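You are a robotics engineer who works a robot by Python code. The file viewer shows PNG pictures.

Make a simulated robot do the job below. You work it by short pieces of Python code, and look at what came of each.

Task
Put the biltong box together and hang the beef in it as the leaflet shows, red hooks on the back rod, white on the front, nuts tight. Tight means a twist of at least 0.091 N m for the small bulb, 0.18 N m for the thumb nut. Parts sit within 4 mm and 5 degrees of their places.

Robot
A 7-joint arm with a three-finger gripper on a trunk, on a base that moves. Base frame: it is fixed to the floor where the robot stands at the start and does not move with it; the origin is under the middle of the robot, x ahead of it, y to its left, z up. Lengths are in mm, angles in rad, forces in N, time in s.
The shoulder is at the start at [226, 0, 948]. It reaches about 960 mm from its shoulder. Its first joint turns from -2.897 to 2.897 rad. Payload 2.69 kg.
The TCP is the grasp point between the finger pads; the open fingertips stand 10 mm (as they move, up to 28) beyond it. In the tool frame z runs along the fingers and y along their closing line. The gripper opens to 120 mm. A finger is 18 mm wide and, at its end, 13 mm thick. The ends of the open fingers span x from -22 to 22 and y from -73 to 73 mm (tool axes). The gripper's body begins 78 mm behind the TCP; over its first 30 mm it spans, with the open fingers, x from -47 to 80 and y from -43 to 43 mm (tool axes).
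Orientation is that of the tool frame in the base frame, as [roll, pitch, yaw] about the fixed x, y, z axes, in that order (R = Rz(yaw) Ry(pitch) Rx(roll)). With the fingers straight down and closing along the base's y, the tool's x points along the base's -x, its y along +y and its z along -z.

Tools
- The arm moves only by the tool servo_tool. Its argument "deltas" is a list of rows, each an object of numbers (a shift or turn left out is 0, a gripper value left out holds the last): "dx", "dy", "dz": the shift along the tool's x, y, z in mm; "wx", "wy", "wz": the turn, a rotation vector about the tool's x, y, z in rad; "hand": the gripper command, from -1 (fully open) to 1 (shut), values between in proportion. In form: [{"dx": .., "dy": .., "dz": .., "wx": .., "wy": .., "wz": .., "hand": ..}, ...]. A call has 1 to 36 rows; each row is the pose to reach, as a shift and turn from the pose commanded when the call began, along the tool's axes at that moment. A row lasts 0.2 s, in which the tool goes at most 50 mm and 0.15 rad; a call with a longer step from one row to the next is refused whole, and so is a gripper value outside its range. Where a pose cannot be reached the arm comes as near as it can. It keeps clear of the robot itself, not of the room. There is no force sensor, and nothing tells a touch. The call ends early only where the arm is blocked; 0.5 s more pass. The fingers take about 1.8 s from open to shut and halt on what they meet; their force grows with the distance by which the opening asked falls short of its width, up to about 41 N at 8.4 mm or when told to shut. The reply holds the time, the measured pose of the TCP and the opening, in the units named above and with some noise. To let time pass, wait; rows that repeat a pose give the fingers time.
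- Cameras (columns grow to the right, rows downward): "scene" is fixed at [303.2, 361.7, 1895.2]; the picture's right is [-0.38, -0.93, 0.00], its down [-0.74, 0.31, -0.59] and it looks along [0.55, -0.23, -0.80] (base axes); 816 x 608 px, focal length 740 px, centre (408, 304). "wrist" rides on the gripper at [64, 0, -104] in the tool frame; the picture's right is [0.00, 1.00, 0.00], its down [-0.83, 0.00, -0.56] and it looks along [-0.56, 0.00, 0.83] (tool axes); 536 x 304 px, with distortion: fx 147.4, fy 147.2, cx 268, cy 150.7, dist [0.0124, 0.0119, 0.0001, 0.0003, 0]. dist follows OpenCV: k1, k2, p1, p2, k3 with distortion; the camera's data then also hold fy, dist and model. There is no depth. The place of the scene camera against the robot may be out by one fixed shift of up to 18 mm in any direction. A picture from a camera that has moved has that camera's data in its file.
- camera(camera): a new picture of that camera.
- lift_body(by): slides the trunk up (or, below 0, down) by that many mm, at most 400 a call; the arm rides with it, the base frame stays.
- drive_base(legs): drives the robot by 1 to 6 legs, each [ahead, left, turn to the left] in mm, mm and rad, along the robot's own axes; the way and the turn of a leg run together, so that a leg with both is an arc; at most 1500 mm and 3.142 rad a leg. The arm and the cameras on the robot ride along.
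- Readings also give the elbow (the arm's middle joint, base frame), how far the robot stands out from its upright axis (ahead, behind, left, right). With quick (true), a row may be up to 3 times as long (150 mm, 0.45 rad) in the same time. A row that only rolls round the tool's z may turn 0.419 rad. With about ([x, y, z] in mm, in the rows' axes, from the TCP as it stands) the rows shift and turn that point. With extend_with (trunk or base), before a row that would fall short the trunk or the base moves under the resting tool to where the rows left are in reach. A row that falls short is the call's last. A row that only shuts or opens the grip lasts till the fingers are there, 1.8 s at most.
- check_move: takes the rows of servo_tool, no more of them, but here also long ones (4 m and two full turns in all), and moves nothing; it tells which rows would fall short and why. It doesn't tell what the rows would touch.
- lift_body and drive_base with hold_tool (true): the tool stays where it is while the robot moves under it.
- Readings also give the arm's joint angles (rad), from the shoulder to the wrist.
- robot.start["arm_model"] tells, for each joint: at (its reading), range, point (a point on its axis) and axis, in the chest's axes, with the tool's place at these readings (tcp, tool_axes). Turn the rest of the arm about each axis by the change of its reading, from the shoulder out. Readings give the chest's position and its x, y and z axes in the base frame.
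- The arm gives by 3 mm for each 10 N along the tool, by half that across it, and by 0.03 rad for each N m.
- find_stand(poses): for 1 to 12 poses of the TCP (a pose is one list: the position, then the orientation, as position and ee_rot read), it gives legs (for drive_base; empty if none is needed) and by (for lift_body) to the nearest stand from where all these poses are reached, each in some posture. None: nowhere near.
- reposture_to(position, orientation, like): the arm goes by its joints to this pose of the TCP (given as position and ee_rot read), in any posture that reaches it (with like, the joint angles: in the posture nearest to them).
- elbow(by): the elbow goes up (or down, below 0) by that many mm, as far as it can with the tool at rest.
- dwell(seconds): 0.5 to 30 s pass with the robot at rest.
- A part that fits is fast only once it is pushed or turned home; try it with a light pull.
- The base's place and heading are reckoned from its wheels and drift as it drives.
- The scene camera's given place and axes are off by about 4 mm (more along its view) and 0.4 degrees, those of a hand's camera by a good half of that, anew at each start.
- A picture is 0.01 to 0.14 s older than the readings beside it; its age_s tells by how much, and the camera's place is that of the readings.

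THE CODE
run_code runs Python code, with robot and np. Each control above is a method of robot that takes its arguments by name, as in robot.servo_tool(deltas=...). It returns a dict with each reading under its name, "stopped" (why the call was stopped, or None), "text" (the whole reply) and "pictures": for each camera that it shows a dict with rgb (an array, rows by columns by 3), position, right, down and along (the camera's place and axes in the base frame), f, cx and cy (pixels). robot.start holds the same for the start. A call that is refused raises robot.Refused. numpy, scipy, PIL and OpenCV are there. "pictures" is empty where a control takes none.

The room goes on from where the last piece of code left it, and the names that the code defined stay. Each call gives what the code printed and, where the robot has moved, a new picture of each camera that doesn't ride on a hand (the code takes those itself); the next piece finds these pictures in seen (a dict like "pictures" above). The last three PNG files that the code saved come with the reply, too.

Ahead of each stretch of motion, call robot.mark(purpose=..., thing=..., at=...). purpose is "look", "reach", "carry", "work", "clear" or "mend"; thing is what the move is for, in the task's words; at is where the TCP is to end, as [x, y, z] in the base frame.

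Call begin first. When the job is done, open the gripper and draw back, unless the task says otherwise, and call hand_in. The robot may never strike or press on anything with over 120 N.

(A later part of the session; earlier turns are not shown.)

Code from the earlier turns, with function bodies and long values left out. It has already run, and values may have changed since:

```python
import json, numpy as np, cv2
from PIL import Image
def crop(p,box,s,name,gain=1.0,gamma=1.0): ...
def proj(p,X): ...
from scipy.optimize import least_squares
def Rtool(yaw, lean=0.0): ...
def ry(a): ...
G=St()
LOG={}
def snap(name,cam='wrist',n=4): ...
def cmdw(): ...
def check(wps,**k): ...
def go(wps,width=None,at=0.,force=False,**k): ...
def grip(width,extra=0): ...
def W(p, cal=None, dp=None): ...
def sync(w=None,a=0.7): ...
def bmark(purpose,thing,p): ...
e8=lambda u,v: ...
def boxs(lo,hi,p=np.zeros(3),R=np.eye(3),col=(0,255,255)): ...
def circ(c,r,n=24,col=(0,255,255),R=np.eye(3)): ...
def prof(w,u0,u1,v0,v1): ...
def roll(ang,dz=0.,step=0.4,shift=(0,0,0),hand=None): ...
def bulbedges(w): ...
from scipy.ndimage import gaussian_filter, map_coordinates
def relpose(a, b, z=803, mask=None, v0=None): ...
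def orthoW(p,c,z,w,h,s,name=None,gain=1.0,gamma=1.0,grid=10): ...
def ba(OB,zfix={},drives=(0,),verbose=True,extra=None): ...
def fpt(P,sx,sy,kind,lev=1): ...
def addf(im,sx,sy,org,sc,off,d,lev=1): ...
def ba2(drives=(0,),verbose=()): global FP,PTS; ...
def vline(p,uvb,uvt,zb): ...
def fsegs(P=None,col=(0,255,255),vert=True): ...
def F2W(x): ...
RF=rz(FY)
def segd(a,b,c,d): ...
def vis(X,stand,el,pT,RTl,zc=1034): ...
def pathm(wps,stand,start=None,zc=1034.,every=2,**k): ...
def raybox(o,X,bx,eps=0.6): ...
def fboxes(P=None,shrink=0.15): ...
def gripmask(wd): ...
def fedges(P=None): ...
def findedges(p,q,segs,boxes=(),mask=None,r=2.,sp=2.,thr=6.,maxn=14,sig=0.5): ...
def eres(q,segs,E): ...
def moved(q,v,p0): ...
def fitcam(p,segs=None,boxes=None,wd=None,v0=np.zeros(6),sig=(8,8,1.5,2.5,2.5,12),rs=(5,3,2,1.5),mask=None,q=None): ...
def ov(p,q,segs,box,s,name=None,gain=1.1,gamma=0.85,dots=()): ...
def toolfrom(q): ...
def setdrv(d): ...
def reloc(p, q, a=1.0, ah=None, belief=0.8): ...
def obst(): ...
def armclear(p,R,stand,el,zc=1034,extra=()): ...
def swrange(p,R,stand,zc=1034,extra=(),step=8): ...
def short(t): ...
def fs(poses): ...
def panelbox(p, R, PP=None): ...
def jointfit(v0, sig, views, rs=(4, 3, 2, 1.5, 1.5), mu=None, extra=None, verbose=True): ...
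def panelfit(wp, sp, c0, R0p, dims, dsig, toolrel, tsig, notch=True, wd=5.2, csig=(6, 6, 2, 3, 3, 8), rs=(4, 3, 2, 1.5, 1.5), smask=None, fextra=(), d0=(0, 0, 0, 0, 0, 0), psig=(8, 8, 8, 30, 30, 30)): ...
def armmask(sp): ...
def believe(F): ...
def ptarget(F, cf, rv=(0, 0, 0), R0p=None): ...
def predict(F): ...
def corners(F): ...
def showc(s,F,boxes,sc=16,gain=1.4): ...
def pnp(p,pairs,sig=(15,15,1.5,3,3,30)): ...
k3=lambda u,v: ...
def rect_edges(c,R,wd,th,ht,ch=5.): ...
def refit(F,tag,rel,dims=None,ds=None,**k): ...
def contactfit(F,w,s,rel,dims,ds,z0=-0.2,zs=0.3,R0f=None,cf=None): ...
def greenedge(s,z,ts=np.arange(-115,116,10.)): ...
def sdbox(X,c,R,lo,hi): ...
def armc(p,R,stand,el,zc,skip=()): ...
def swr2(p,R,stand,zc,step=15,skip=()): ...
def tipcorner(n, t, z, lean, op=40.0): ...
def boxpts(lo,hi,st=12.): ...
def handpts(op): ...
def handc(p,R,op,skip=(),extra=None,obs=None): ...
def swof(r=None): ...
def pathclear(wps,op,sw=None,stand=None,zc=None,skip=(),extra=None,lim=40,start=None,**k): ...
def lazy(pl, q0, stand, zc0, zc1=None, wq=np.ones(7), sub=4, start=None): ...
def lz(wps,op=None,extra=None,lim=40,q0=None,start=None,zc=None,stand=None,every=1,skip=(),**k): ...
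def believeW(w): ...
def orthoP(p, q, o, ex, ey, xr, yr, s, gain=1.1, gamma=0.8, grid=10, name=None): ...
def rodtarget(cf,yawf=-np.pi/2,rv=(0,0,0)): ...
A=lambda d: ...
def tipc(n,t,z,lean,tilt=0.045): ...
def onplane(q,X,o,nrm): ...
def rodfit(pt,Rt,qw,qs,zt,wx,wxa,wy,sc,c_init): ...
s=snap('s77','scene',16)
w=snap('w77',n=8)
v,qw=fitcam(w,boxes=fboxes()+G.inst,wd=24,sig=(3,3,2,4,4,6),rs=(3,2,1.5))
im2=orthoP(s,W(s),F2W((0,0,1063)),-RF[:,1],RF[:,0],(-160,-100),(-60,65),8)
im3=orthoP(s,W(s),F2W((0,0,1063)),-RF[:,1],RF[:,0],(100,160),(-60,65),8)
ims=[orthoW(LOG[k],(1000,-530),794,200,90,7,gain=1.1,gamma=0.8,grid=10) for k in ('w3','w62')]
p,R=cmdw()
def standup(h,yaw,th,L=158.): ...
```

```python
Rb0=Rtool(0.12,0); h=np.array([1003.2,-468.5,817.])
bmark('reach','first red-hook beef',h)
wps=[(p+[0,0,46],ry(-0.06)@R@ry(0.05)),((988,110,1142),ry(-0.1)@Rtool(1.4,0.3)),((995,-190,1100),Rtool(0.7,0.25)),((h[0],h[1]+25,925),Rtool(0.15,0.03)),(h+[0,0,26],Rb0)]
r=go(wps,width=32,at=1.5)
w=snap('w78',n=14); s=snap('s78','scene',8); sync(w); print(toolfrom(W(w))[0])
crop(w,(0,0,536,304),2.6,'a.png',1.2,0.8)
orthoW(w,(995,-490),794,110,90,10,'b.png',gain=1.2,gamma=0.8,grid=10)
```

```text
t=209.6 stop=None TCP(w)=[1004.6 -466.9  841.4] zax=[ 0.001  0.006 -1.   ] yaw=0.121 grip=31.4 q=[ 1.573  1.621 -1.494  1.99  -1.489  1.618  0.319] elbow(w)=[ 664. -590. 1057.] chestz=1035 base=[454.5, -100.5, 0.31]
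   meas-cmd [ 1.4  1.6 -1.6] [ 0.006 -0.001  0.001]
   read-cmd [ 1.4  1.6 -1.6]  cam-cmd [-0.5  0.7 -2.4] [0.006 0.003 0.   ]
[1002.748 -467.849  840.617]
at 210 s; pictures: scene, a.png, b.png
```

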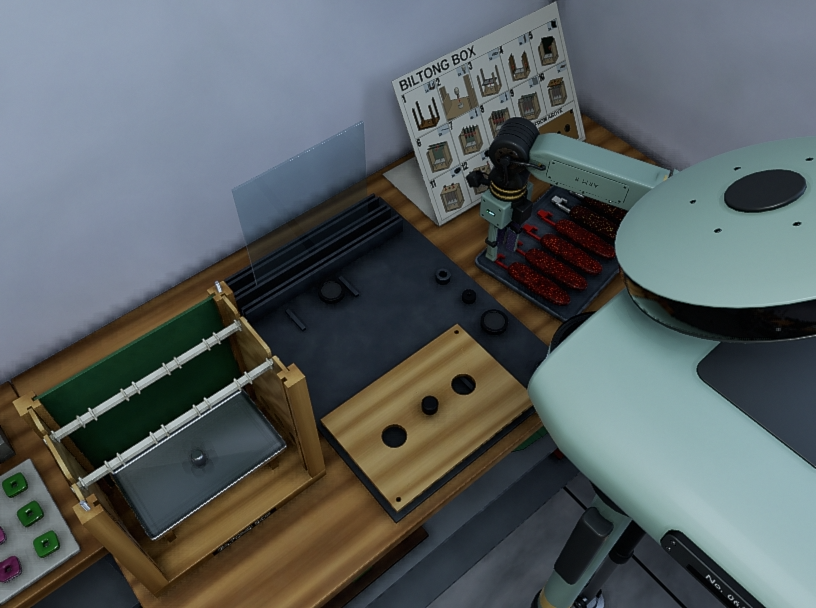

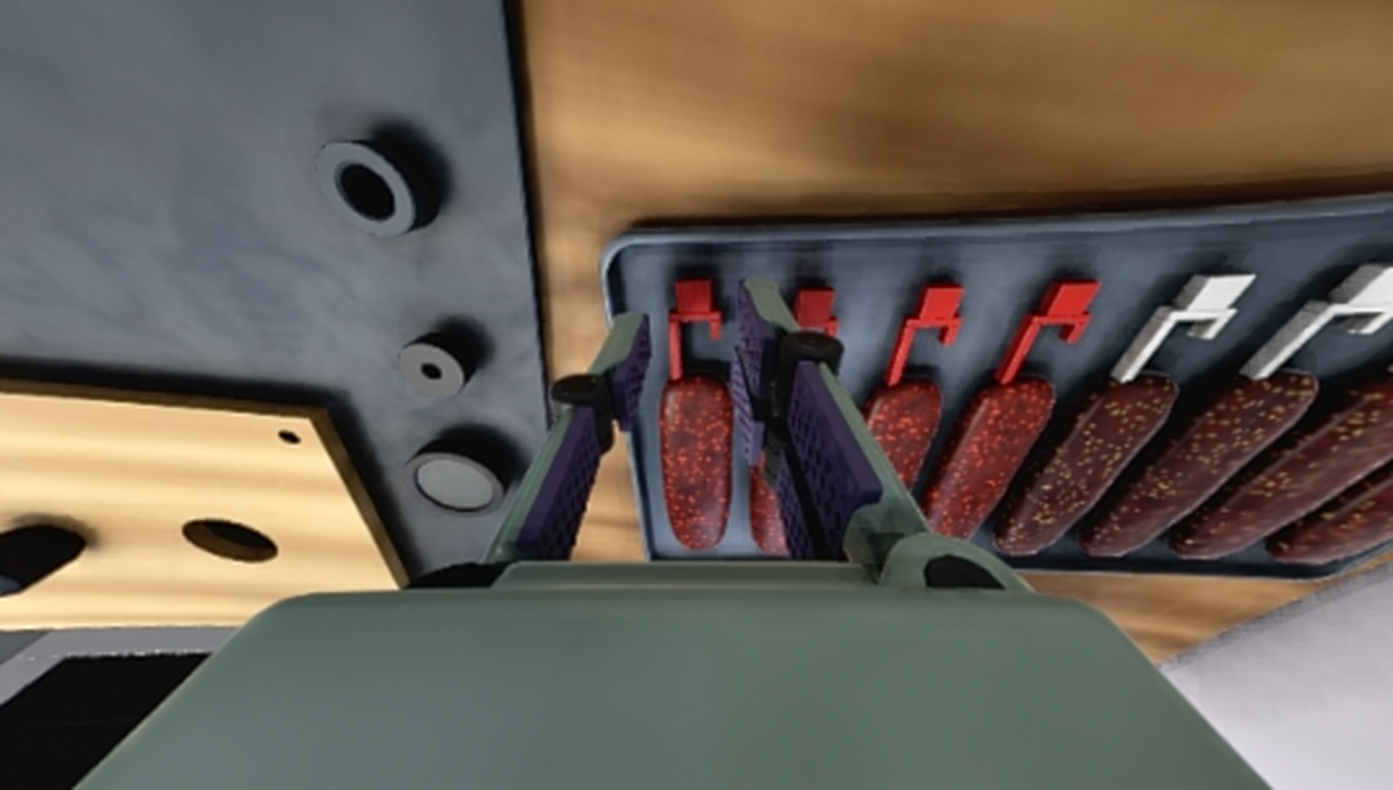

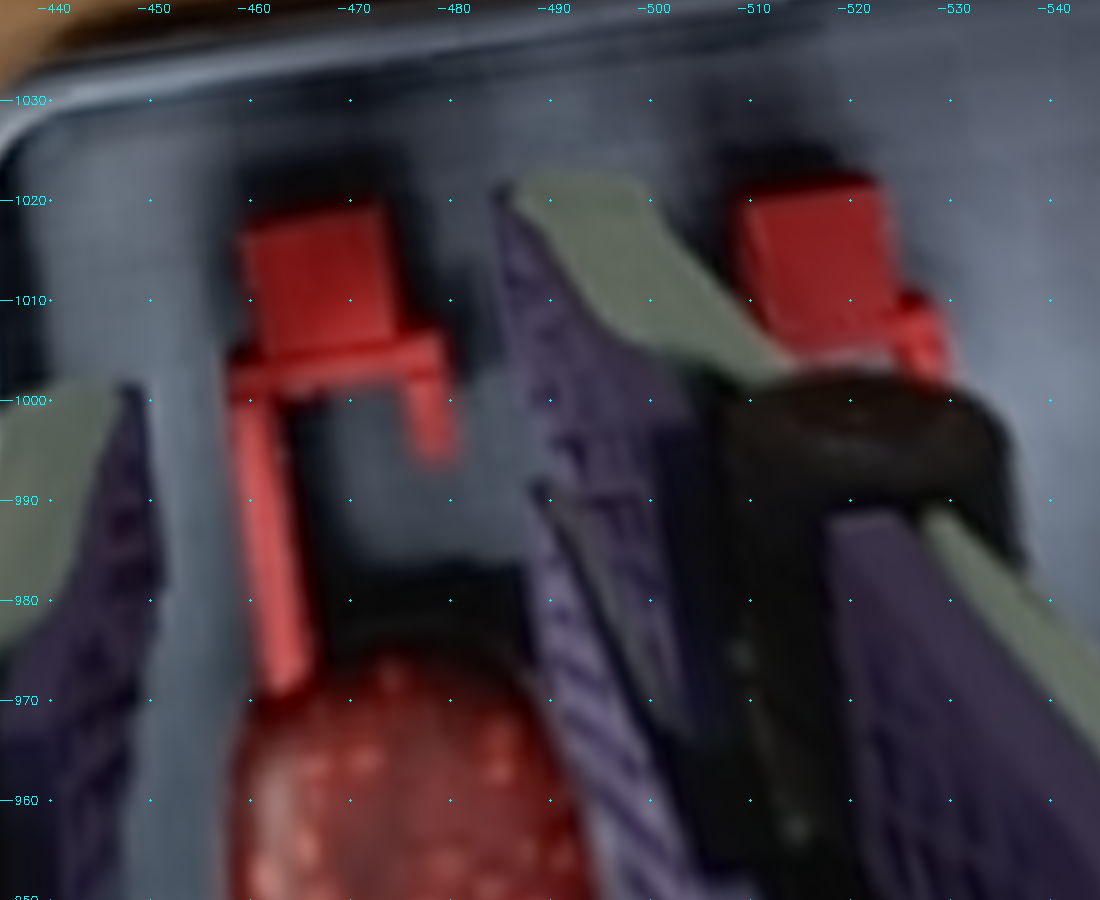

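```python
crop(w,(330,95,536,160),6.8,'a.png',1.2,0.8)
crop(LOG['w21'],(440,95,536,165),12,'b.png',1.2,0.8)
ims=[orthoW(LOG[k],(1015,-640),794,140,70,10,gain=1.1,gamma=0.8,grid=10) for k in ('w78','w3')]
Image.fromarray(np.vstack(ims)).save('c.png')
print(W(w)['position'],W(LOG['w3'])['position'])
```

```text
[1066.777 -461.812  945.652] [ 970.415 -347.844  988.662]
at 210 s; pictures: a.png, b.png, c.png
```

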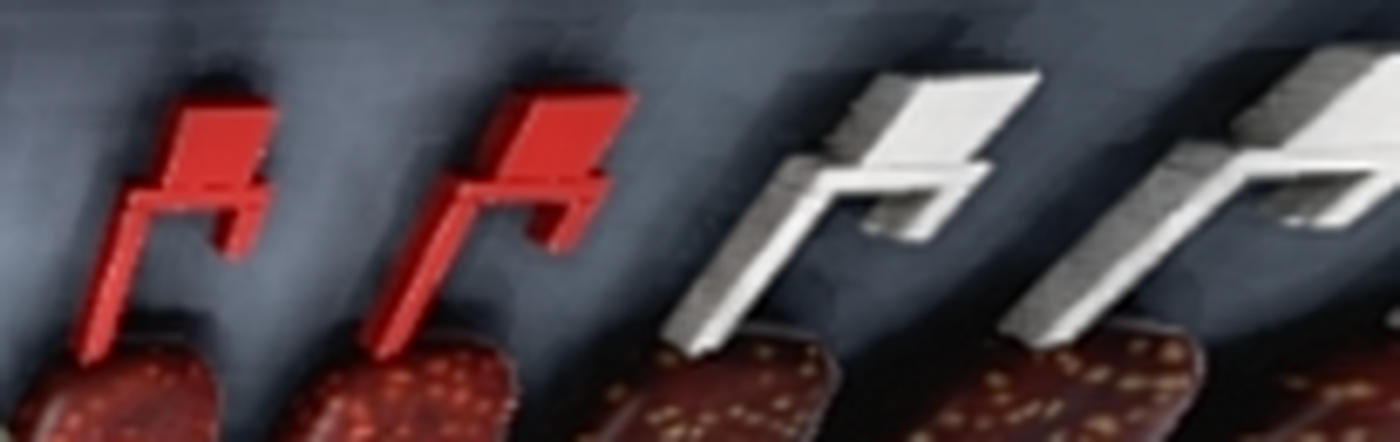

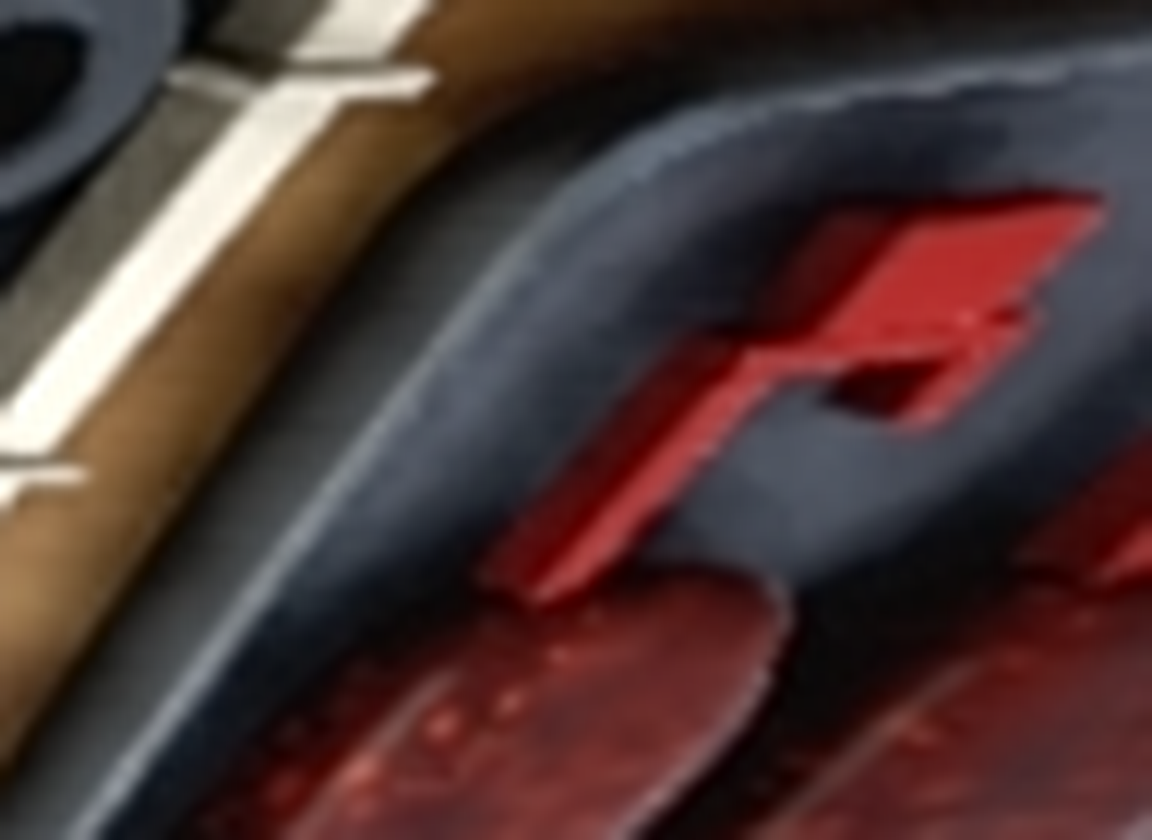

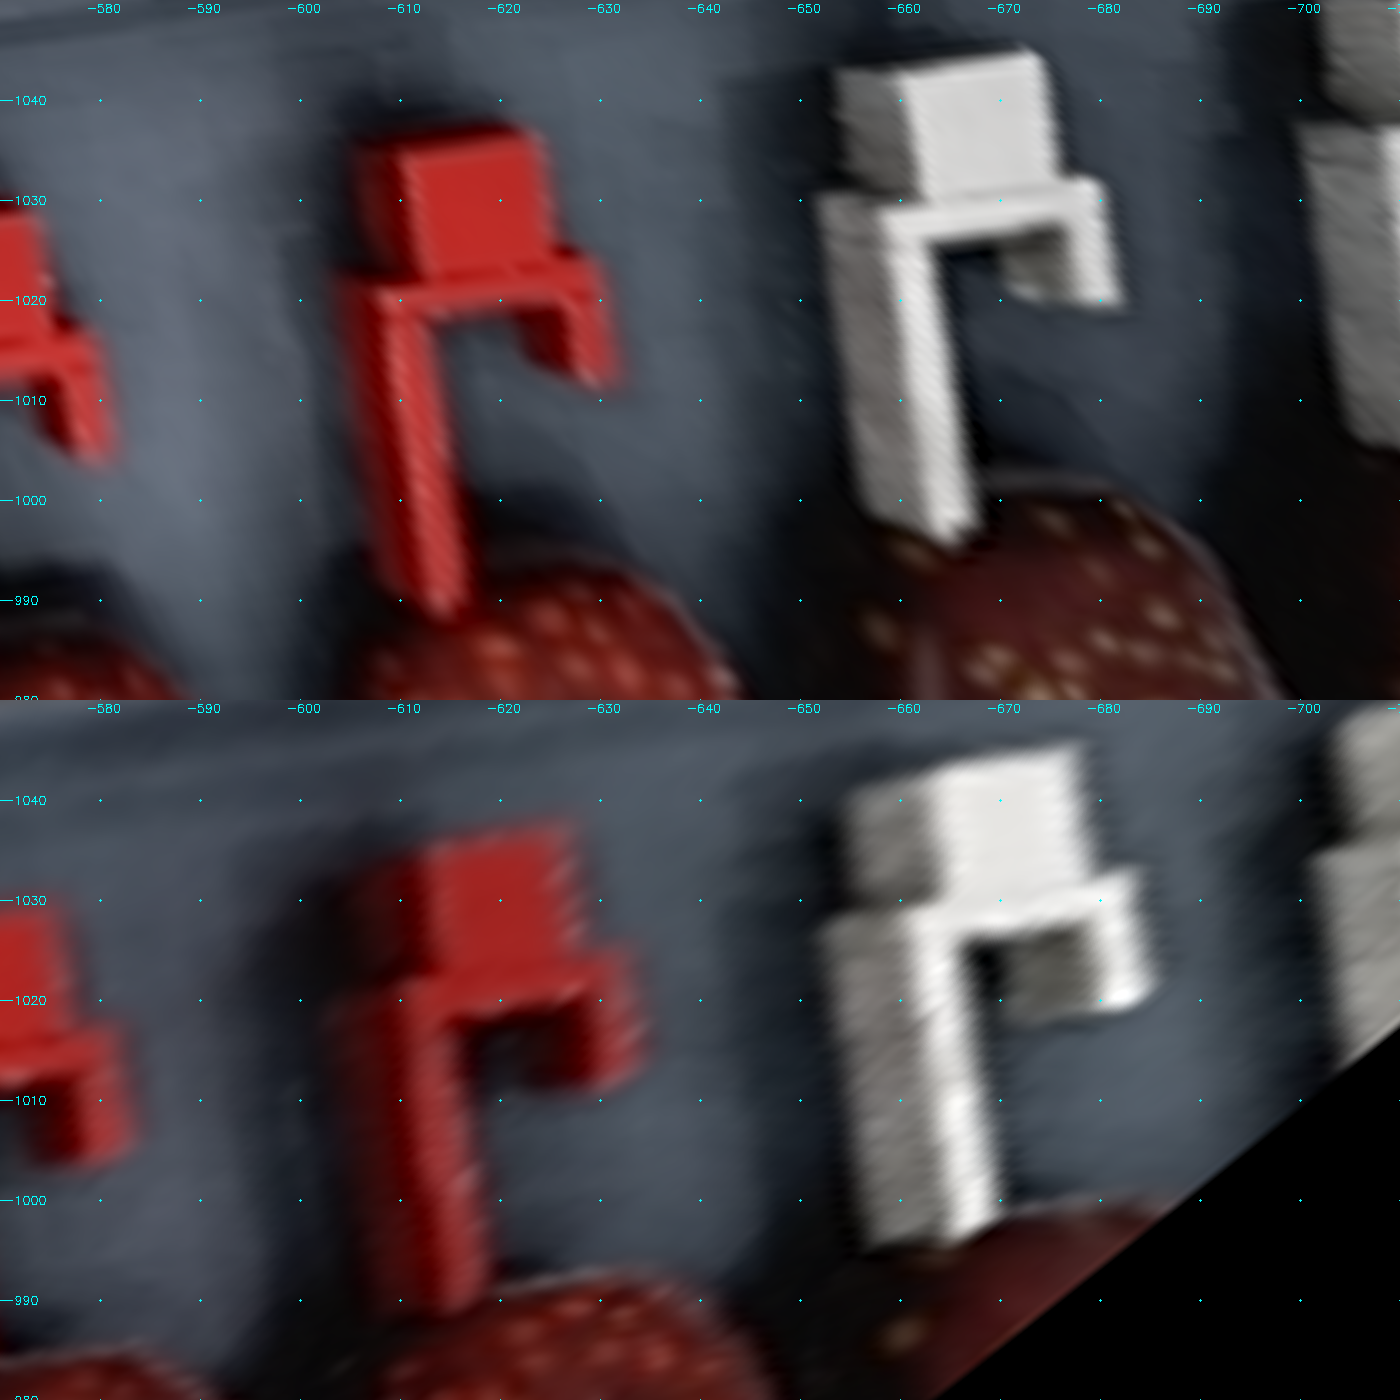

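```python
def oim(k,c,z,wd,h,s=4):
    q=W(LOG[k]); Wd,Hd=int(wd*s),int(h*s); u,v=np.meshgrid(np.arange(Wd)+.5,np.arange(Hd)+.5)
    X=np.stack([c[0]+(Hd/2-v)/s,c[1]+(Wd/2-u)/s,np.full(u.shape,float(z))],-1)
    uv=(proj(q,X.reshape(-1,3)).reshape(Hd,Wd,2)-0.5).astype(np.float32)
    return cv2.remap(LOG[k]['rgb'].astype(np.float32),uv[...,0],uv[...,1],cv2.INTER_CUBIC)
def tabc(k,c,z,red=True):
    a=oim(k,c,z,30,30,8); v=a[...,0]-a[...,1] if red else a.mean(-1)
    m=v>0.75*np.percentile(v,92); m=cv2.morphologyEx(m.astype(np.uint8),cv2.MORPH_OPEN,np.ones((56,56),np.uint8))
    yy,xx=np.nonzero(m); return np.array([c[0]+15-(yy.min()+.5)/8,c[1]+15-(xx.mean()+.5)/8])
for c,red in (((1022,-567),True),((1029,-618),True),((1036,-668),False)):
    O_=[];D_=[]
    for k in ('w62','w64','w78','w3','w2'):
        try:
            x=tabc(k,c,794,red); o=W(LOG[k])['position']; O_.append(o); D_.append(np.r_[x,794]-o); print(k,x.round(1),end=' ')
        except Exception as e: print(k,'x',end=' ')
    def tr(idx):
        M=sum(np.eye(3)-np.outer(D_[i],D_[i])/(D_[i]@D_[i]) for i in idx); b=sum((np.eye(3)-np.outer(D_[i],D_[i])/(D_[i]@D_[i]))@O_[i] for i in idx); return np.linalg.solve(M,b).round(1)
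    print(tr([0,1,2]),tr(range(len(O_))))
ims=[orthoW(LOG[k],(1020,-500),786,160,70,8,gain=1.3,gamma=0.7,grid=10) for k in ('w78','w3')]
Image.fromarray(np.vstack(ims)).save('c.png')
crop(LOG['w22'],(400,100,536,220),9,'b.png',1.3,0.7); print(W(LOG['w22'])['position'])
```

```text
w62 [1027.1 -566.9] w64 [1027.2 -567.7] w78 [1027.2 -568. ] w3 [1027.2 -569.1] w2 [1026.4 -568.9] [1027.  -567.9  793.7] [1026.8 -568.4  793.7]
w62 [1035.1 -617. ] w64 [1035.1 -617.8] w78 [1034.7 -618.1] w3 [1034.7 -619.9] w2 [1034.3 -619.5] [1034.6 -618.5  793.4] [1034.5 -619.2  793.4]
w62 [1043.2 -667.5] w64 [1025.6 -658.3] w78 [1043.3 -668.5] w3 [1043.6 -671.2] w2 [1043.3 -671.2] [1045.8 -634.8  812.5] [1040.1 -654.3  802.7]
[1088.037 -145.937  926.858]
at 210 s; pictures: c.png, b.png
```

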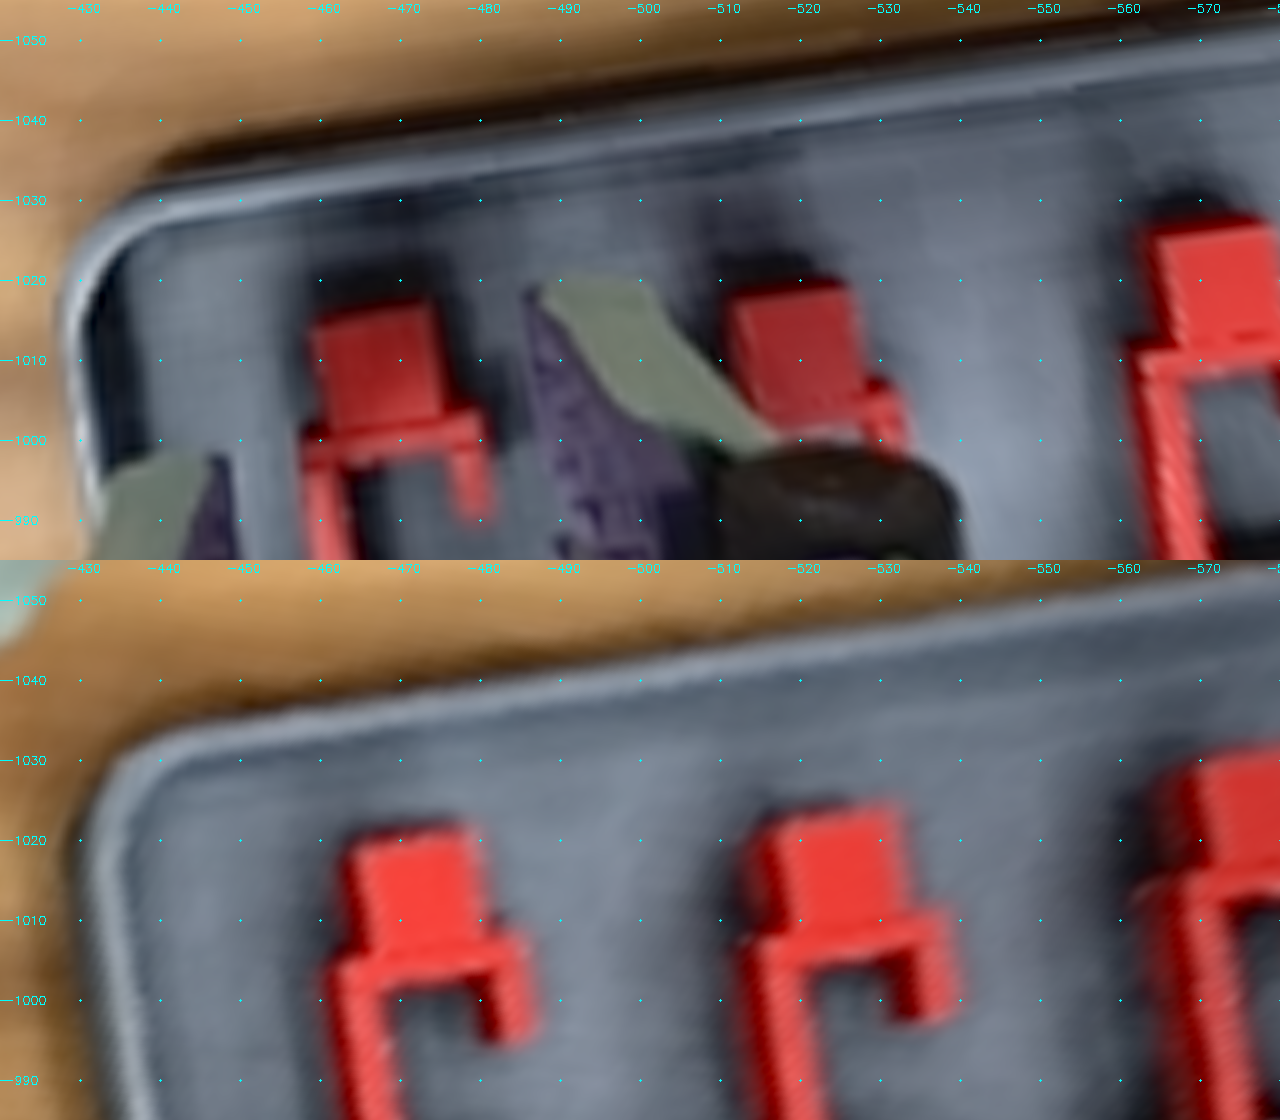

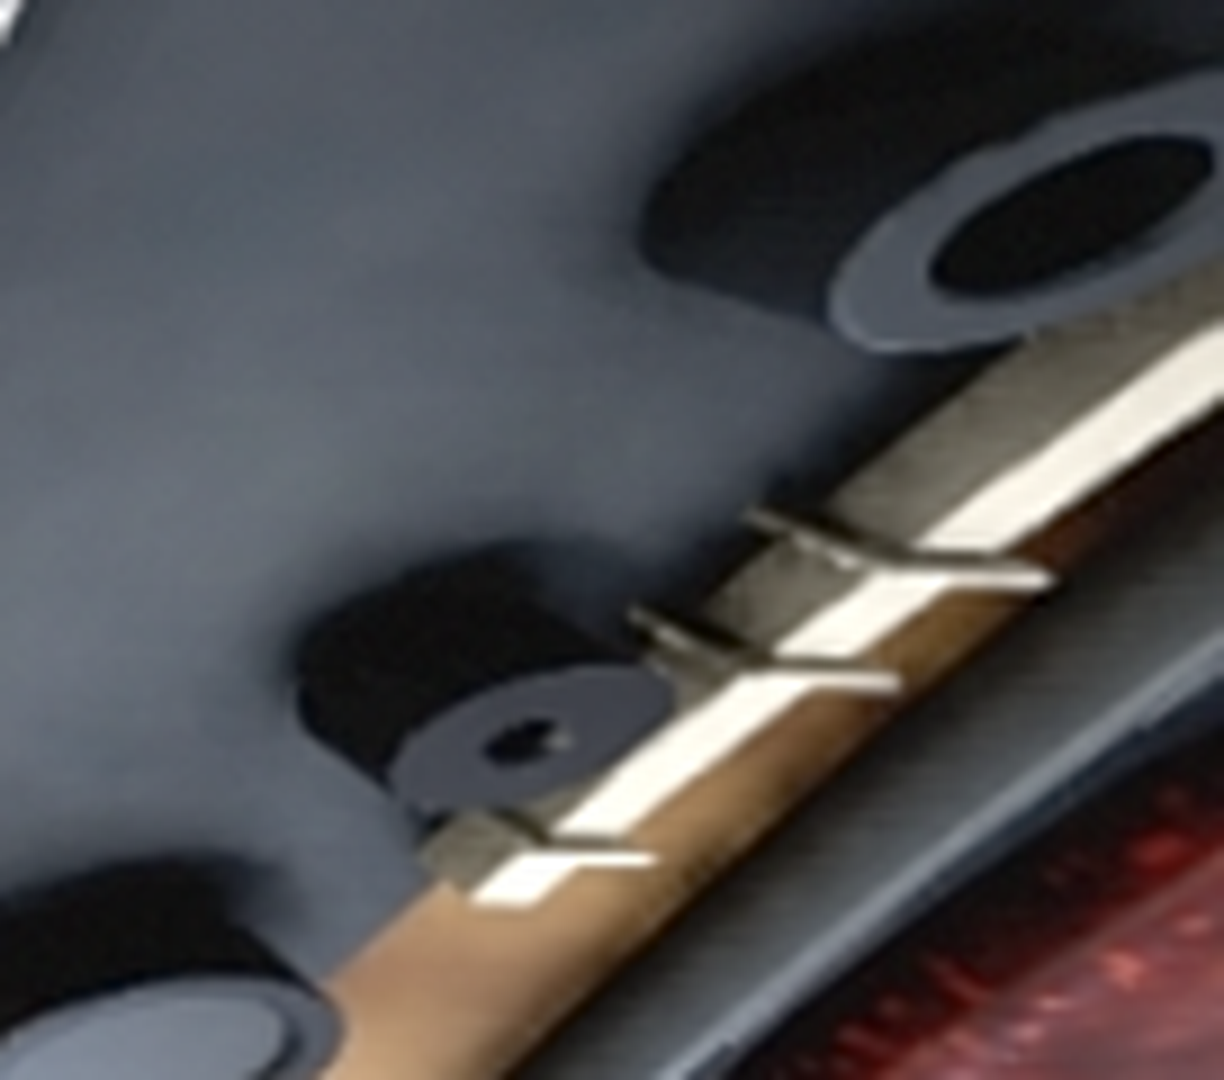

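```python
HK=dict(tab=13.5,tw=7.,bw=10.8,bt=3.5,lw=4.,ll=12.,sl=31.)
def hookmask(u,v,H=HK,sg=0.7):
    from scipy.special import erf
    def bx(a,lo,hi): return 0.5*(erf((a-lo)/sg/1.414)-erf((a-hi)/sg/1.414))
    return bx(u,0,H['tab'])*bx(v,-H['tw'],H['tw'])+bx(u,-H['bt'],0)*bx(v,-H['bw'],H['bw'])+bx(u,-H['ll'],-H['bt'])*bx(v,H['bw']-H['lw'],H['bw'])+bx(u,-H['sl'],-H['bt'])*bx(v,-H['bw'],-H['bw']+H['lw'])
def hookfit(w,g,red=True,z=793.6,name=None,free=False):
    q=W(w); n0,t0,y0=g
    uu,vv=np.meshgrid(np.arange(-26,19,.5),np.arange(-14,14.1,.5))
    ex=np.array([np.cos(y0),np.sin(y0),0]); ev=np.array([np.sin(y0),-np.cos(y0),0])
    def samp(n0,t0):
        X=np.array([n0,t0,z])+uu[...,None]*ex+vv[...,None]*ev; uv=proj(q,X.reshape(-1,3))-0.5
        a=np.stack([map_coordinates(w['rgb'][...,c],[uv[:,1],uv[:,0]],order=3) for c in range(3)],-1).reshape(uu.shape+(3,))
        f=a[...,0]-a[...,2] if red else a.mean(-1)
        lo,hi=(0,np.percentile(f,88)) if red else (np.percentile(f,45),np.percentile(f,88))
        return np.clip((f-lo)/(hi-lo),0,1)
    best_=min(((np.sum((samp(n0+a,t0+b)-hookmask(uu,vv,sg=1.2))**2),a,b) for a in (-4,-2,0,2,4) for b in (-4,-2,0,2,4)))
    n0+=best_[1]; t0+=best_[2]; f=samp(n0,t0); keys=['tab','tw','bw','bt','lw','ll'] if free else []
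    def mod(x):
        H=dict(HK); H.update(zip(keys,x[3:])); u=uu-x[0]; v=vv-x[1]
        return hookmask(u*np.cos(x[2])-v*np.sin(x[2]),u*np.sin(x[2])+v*np.cos(x[2]),H)
    r=least_squares(lambda x:(mod(x)-f).ravel(),[0,0,0]+[HK[k] for k in keys]); x=r.x
    c=np.array([n0,t0,z])+x[0]*ex+x[1]*ev
    if name: Image.fromarray((np.hstack([f,mod(x)]).clip(0,1)*255).astype(np.uint8)).resize((1260,399)).save(name)
    print('hook',c.round(2),'yaw %.3f'%(y0+x[2]),'rms %.2f'%np.sqrt(np.mean(r.fun**2)),dict(zip(keys,x[3:].round(1))))
    return c,y0+x[2]
hookfit(w,(1004.9,-468.4,0.12),free=True)
hc,hy=hookfit(w,(1004.9,-468.4,0.12),name='a.png')
orthoW(w,(920,-480),795,80,220,5,'b.png',gain=1.2,gamma=0.8,grid=10)
```

```text
hook [1005.27 -468.23  793.6 ] yaw 0.140 rms 0.07 {'tab': np.float64(12.7), 'tw': np.float64(7.0), 'bw': np.float64(11.1), 'bt': np.float64(4.3), 'lw': np.float64(4.6), 'll': np.float64(12.1)}
hook [1004.65 -468.31  793.6 ] yaw 0.140 rms 0.09 {}
at 210 s; pictures: a.png, b.png
```

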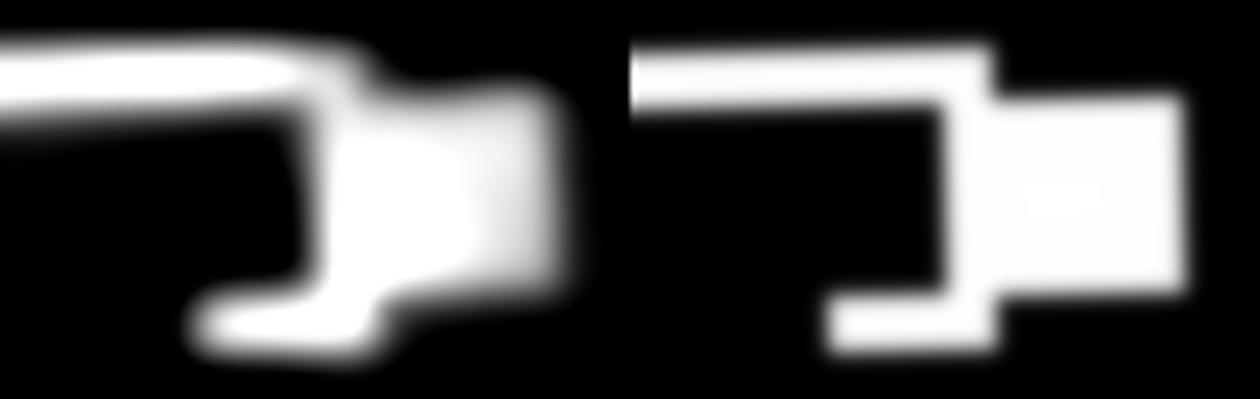

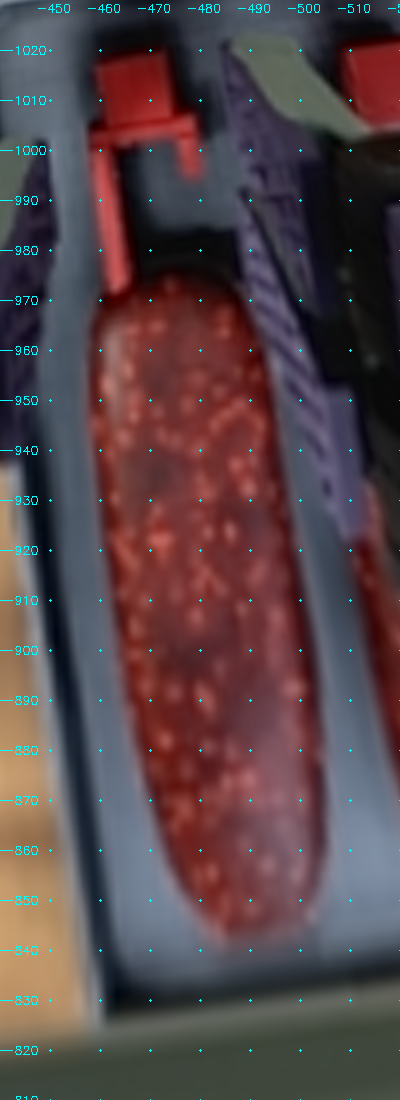

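```python
HK.update(tab=13.,bw=11.,bt=4.2,lw=4.5)
hc,hy=hookfit(w,(1004.9,-468.4,0.14))
believeW(w); ud=np.array([np.cos(hy),np.sin(hy),0]); Rg_=Rtool(hy,0)
pg=np.r_[(hc-1.5*ud)[:2],816.6]
r=go([(pg+[0,0,5],Rg_),(pg,Rg_,0.4)],v=12.,blend=3)
w=snap('w79',n=10); pt,Rt=toolfrom(W(w)); print(pt,pg); hc2,hy2=hookfit(w,(hc[0],hc[1],hy)); print('hook in tool',Rt.T@(hc2-pt))
crop(w,(215,85,321,185),10,'a.png',1.3,0.75)
```

```text
hook [1005.13 -468.25  793.6 ] yaw 0.137 rms 0.08 {}
t=210.8 stop=None TCP(w)=[1005.7 -468.1  817.9] zax=[ 0.004 -0.    -1.   ] yaw=0.137 grip=31.4 q=[ 1.573  1.595 -1.539  1.993 -1.538  1.587  0.305] elbow(w)=[ 665. -592. 1044.] chestz=1035 base=[454.5, -100.5, 0.31]
   meas-cmd [2.  0.4 1.3] [-0.    -0.004 -0.   ]
[1005.124 -468.107  817.83 ] [1003.646 -468.459  816.6  ]
hook [1006.05 -467.5   793.6 ] yaw 0.126 rms 0.10 {}
hook in tool [ 0.901 -0.492 24.234]
at 211 s; pictures: scene, a.png
```

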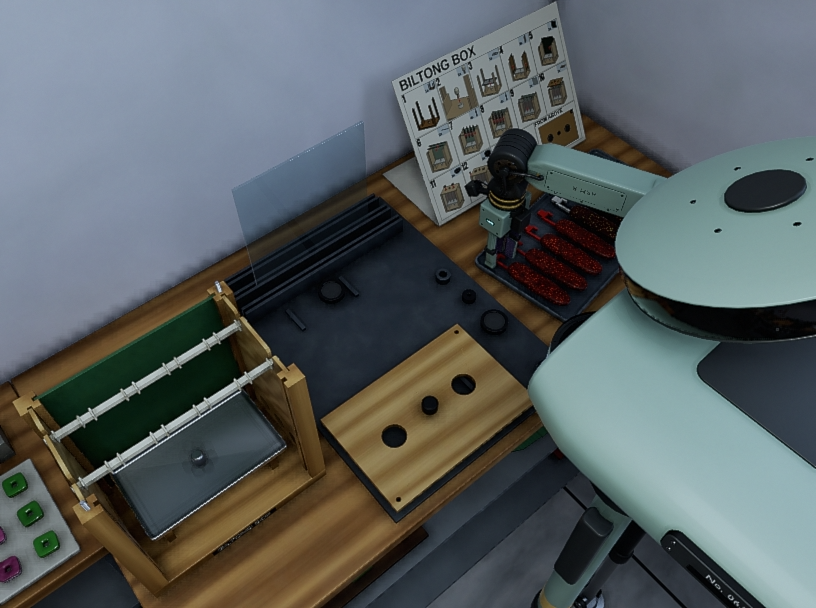

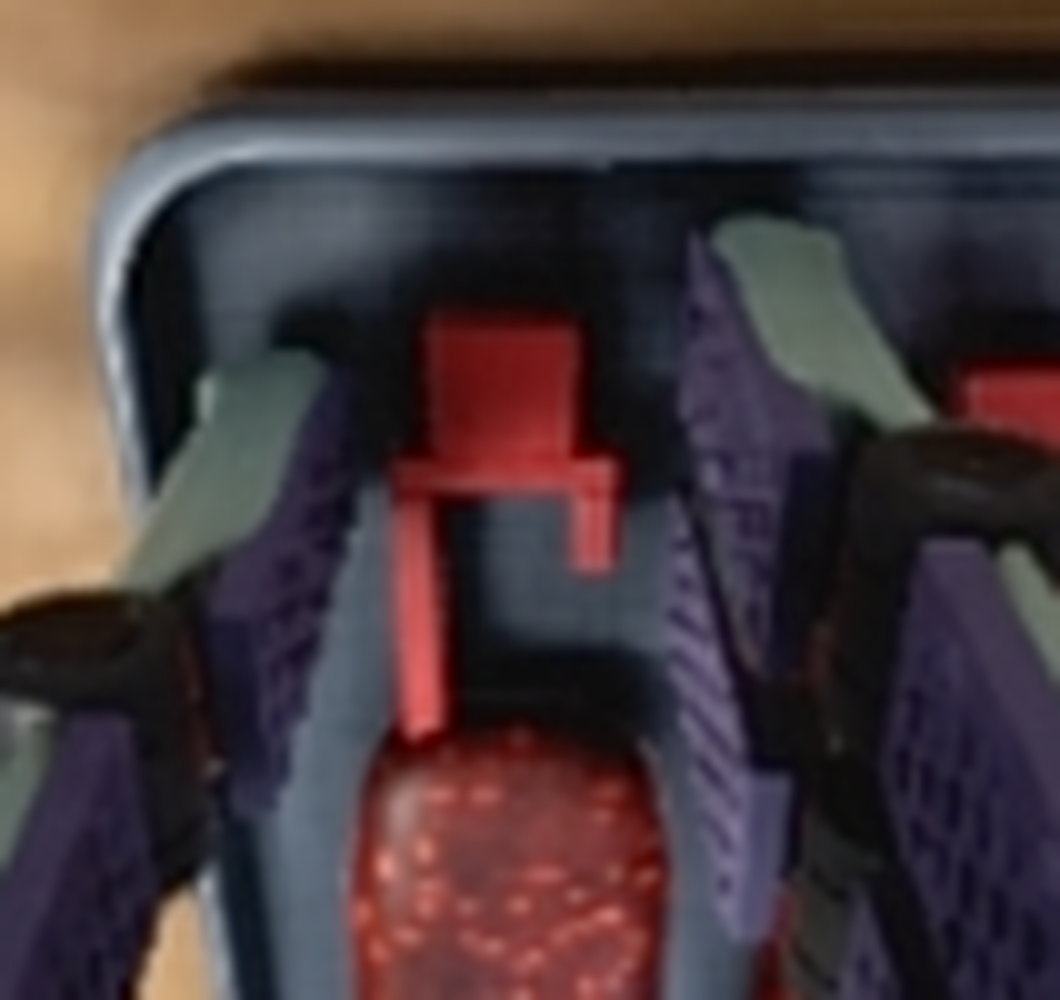

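```python
p,R=cmdw()
r=go([(p+[-0.3,0.3,-1.5],R)],v=3.)
w=snap('w80',n=10); pt,Rt=toolfrom(W(w)); print(pt,p+[-0.3,0.3,-1.5]); hc2,hy2=hookfit(w,(hc[0],hc[1],hy)); print('hook in tool',Rt.T@(hc2-pt))
print(r['text'])
crop(w,(215,85,321,185),10,'a.png',1.3,0.75)
```

```text
t=211.6 stop=None TCP(w)=[1004.6 -468.7  816.3] zax=[ 0.004 -0.    -1.   ] yaw=0.136 grip=31.4 q=[ 1.573  1.592 -1.543  1.995 -1.541  1.583  0.305] elbow(w)=[ 663. -592. 1042.] chestz=1035 base=[454.4, -100.5, 0.31]
   meas-cmd [ 1.2 -0.5  1.2] [-0.    -0.004 -0.001]
[1004.071 -467.639  814.799] [1003.346 -468.159  815.1  ]
hook [1005.34 -467.06  793.6 ] yaw 0.123 rms 0.10 {}
hook in tool [ 1.264 -0.402 21.203]
time_s: 211.6
position: [1102.6, -152.3, 816.3]
ee_rot: [3.141, -0.004, 0.428]
grip_width: 31.4
joint angles: [1.573, 1.592, -1.543, 1.995, -1.541, 1.583, 0.305]
elbow: [810.7, -368.8, 1042.1]
joints allow a turn about the tool's z of: [2.618, -3.316]
trunk travel left (down, up): [-613.0, 0.0]
robot x, y, heading: [454.4, -100.5, 0.31]
stands out: [692.0, 306.0, 306.0, 423.0]
chest position: [573.7, -65.7, 1035.4]
chest axes: [[0.9517, 0.3071, 0.0], [-0.3071, 0.9517, 0.0], [0.0, 0.0, 1.0]]
at 212 s; pictures: scene, a.png
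```

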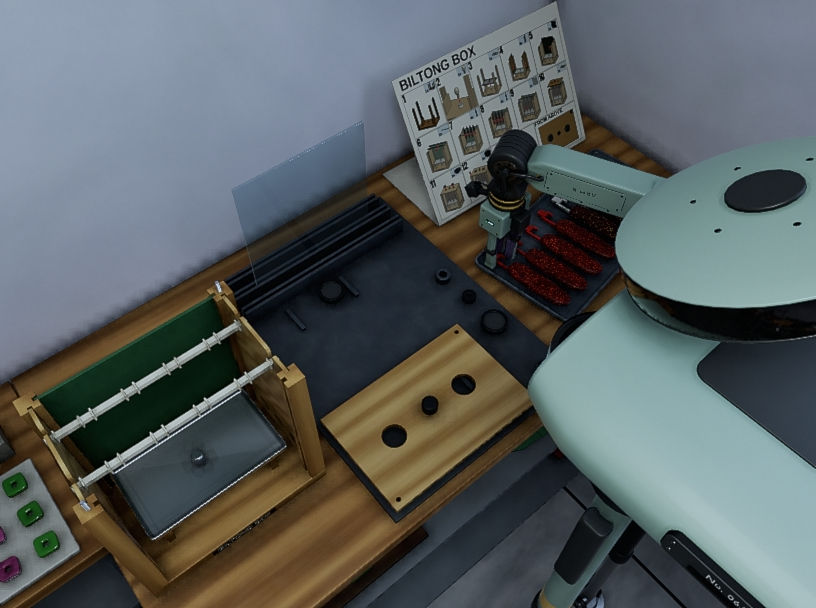

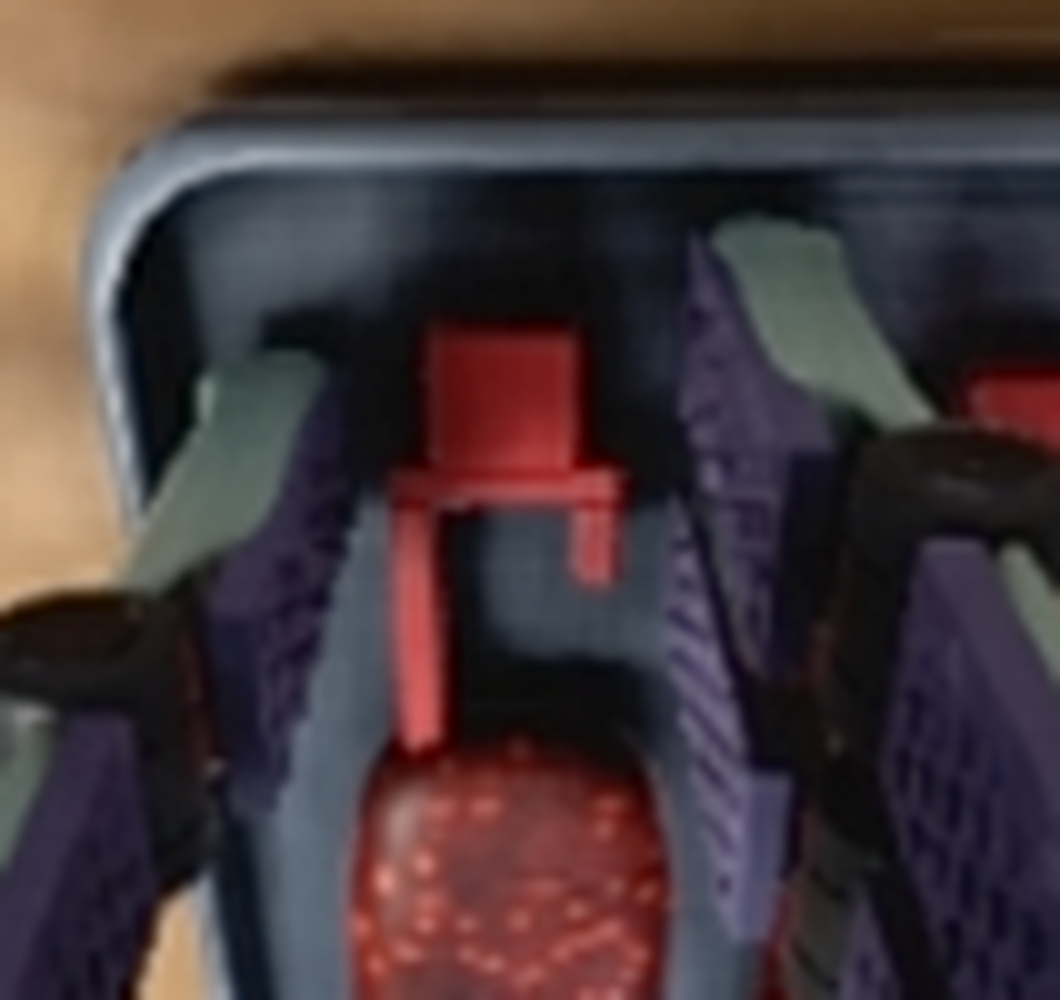

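```python
grip(21.2,extra=1)
w=snap('w81',n=10); pt,Rt=toolfrom(W(w))
crop(w,(235,100,301,170),14,'a.png',1.3,0.75)
```

```text
t=212.4 stop=None TCP(w)=[1006.  -467.3  815.2] zax=[ 0.004 -0.    -1.   ] yaw=0.136 grip=22.7 q=[ 1.574  1.592 -1.545  1.997 -1.541  1.583  0.307] elbow(w)=[ 662. -592. 1044.] chestz=1035 base=[454.4, -100.5, 0.31]
at 212 s; pictures: scene, a.png
```

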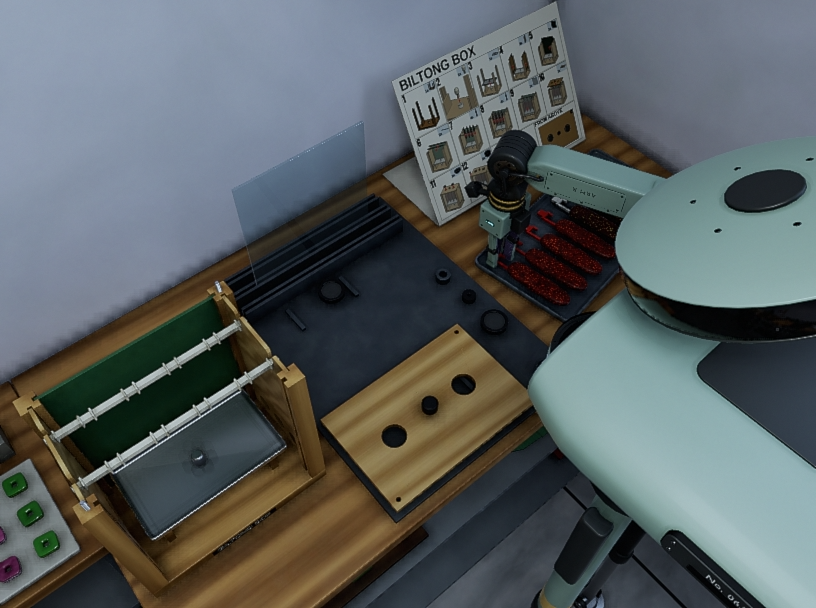

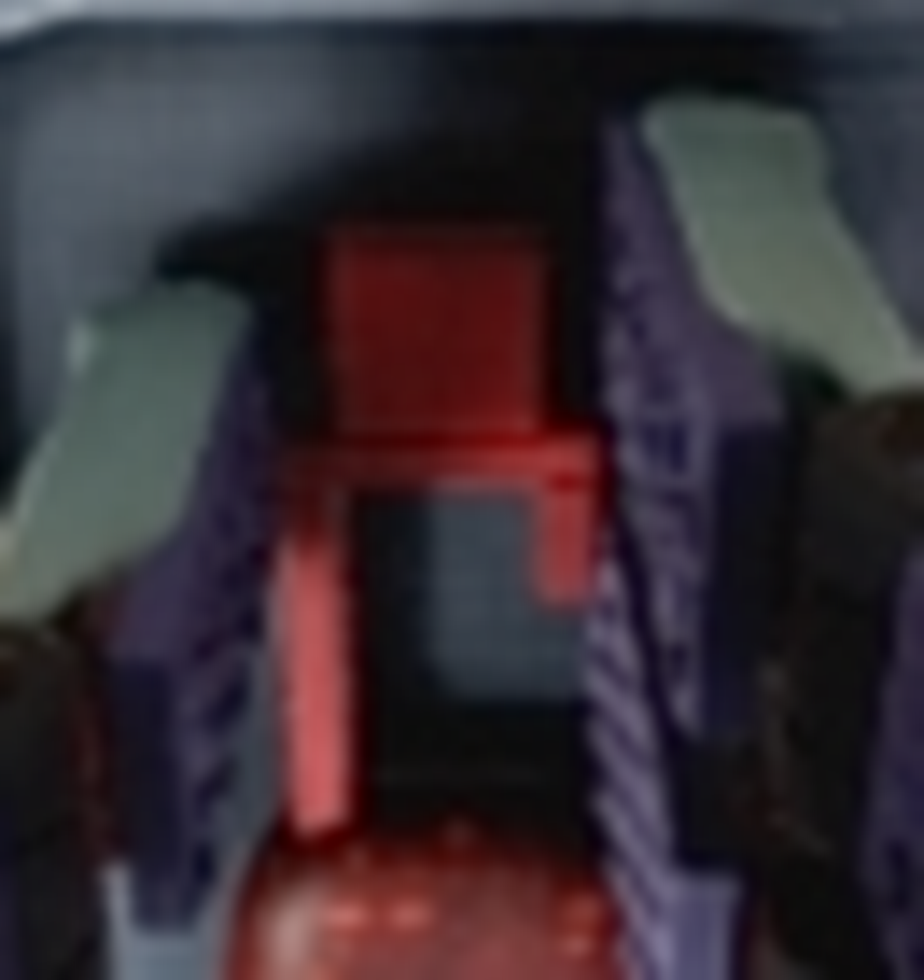

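```python
p0,R0g=cmdw(); LP=155.
bmark('carry','first red-hook beef',F2W((39.5,90,1085)))
r=go([(standup(p0,hy,A(t),LP),R0g) for t in (8,16,24)],v=14.,blend=6)
w=snap('w82',n=8); s=snap('s82','scene',10)
crop(w,(200,80,336,225),7,'a.png',1.3,0.75); crop(s,(440,160,640,330),6,'b.png',1.5,0.7)
```

```text
t=214.3 stop=None TCP(w)=[ 991.3 -469.4  877.6] zax=[ 0.006  0.    -1.   ] yaw=0.136 grip=21.8 q=[ 1.609  1.67  -1.424  2.014 -1.421  1.655  0.302] elbow(w)=[ 650. -588. 1074.] chestz=1035 base=[454.5, -100.5, 0.31]
   meas-cmd [ 1.2  0.6 -0.5] [ 0.    -0.006 -0.001]
at 214 s; pictures: scene, a.png, b.png
```

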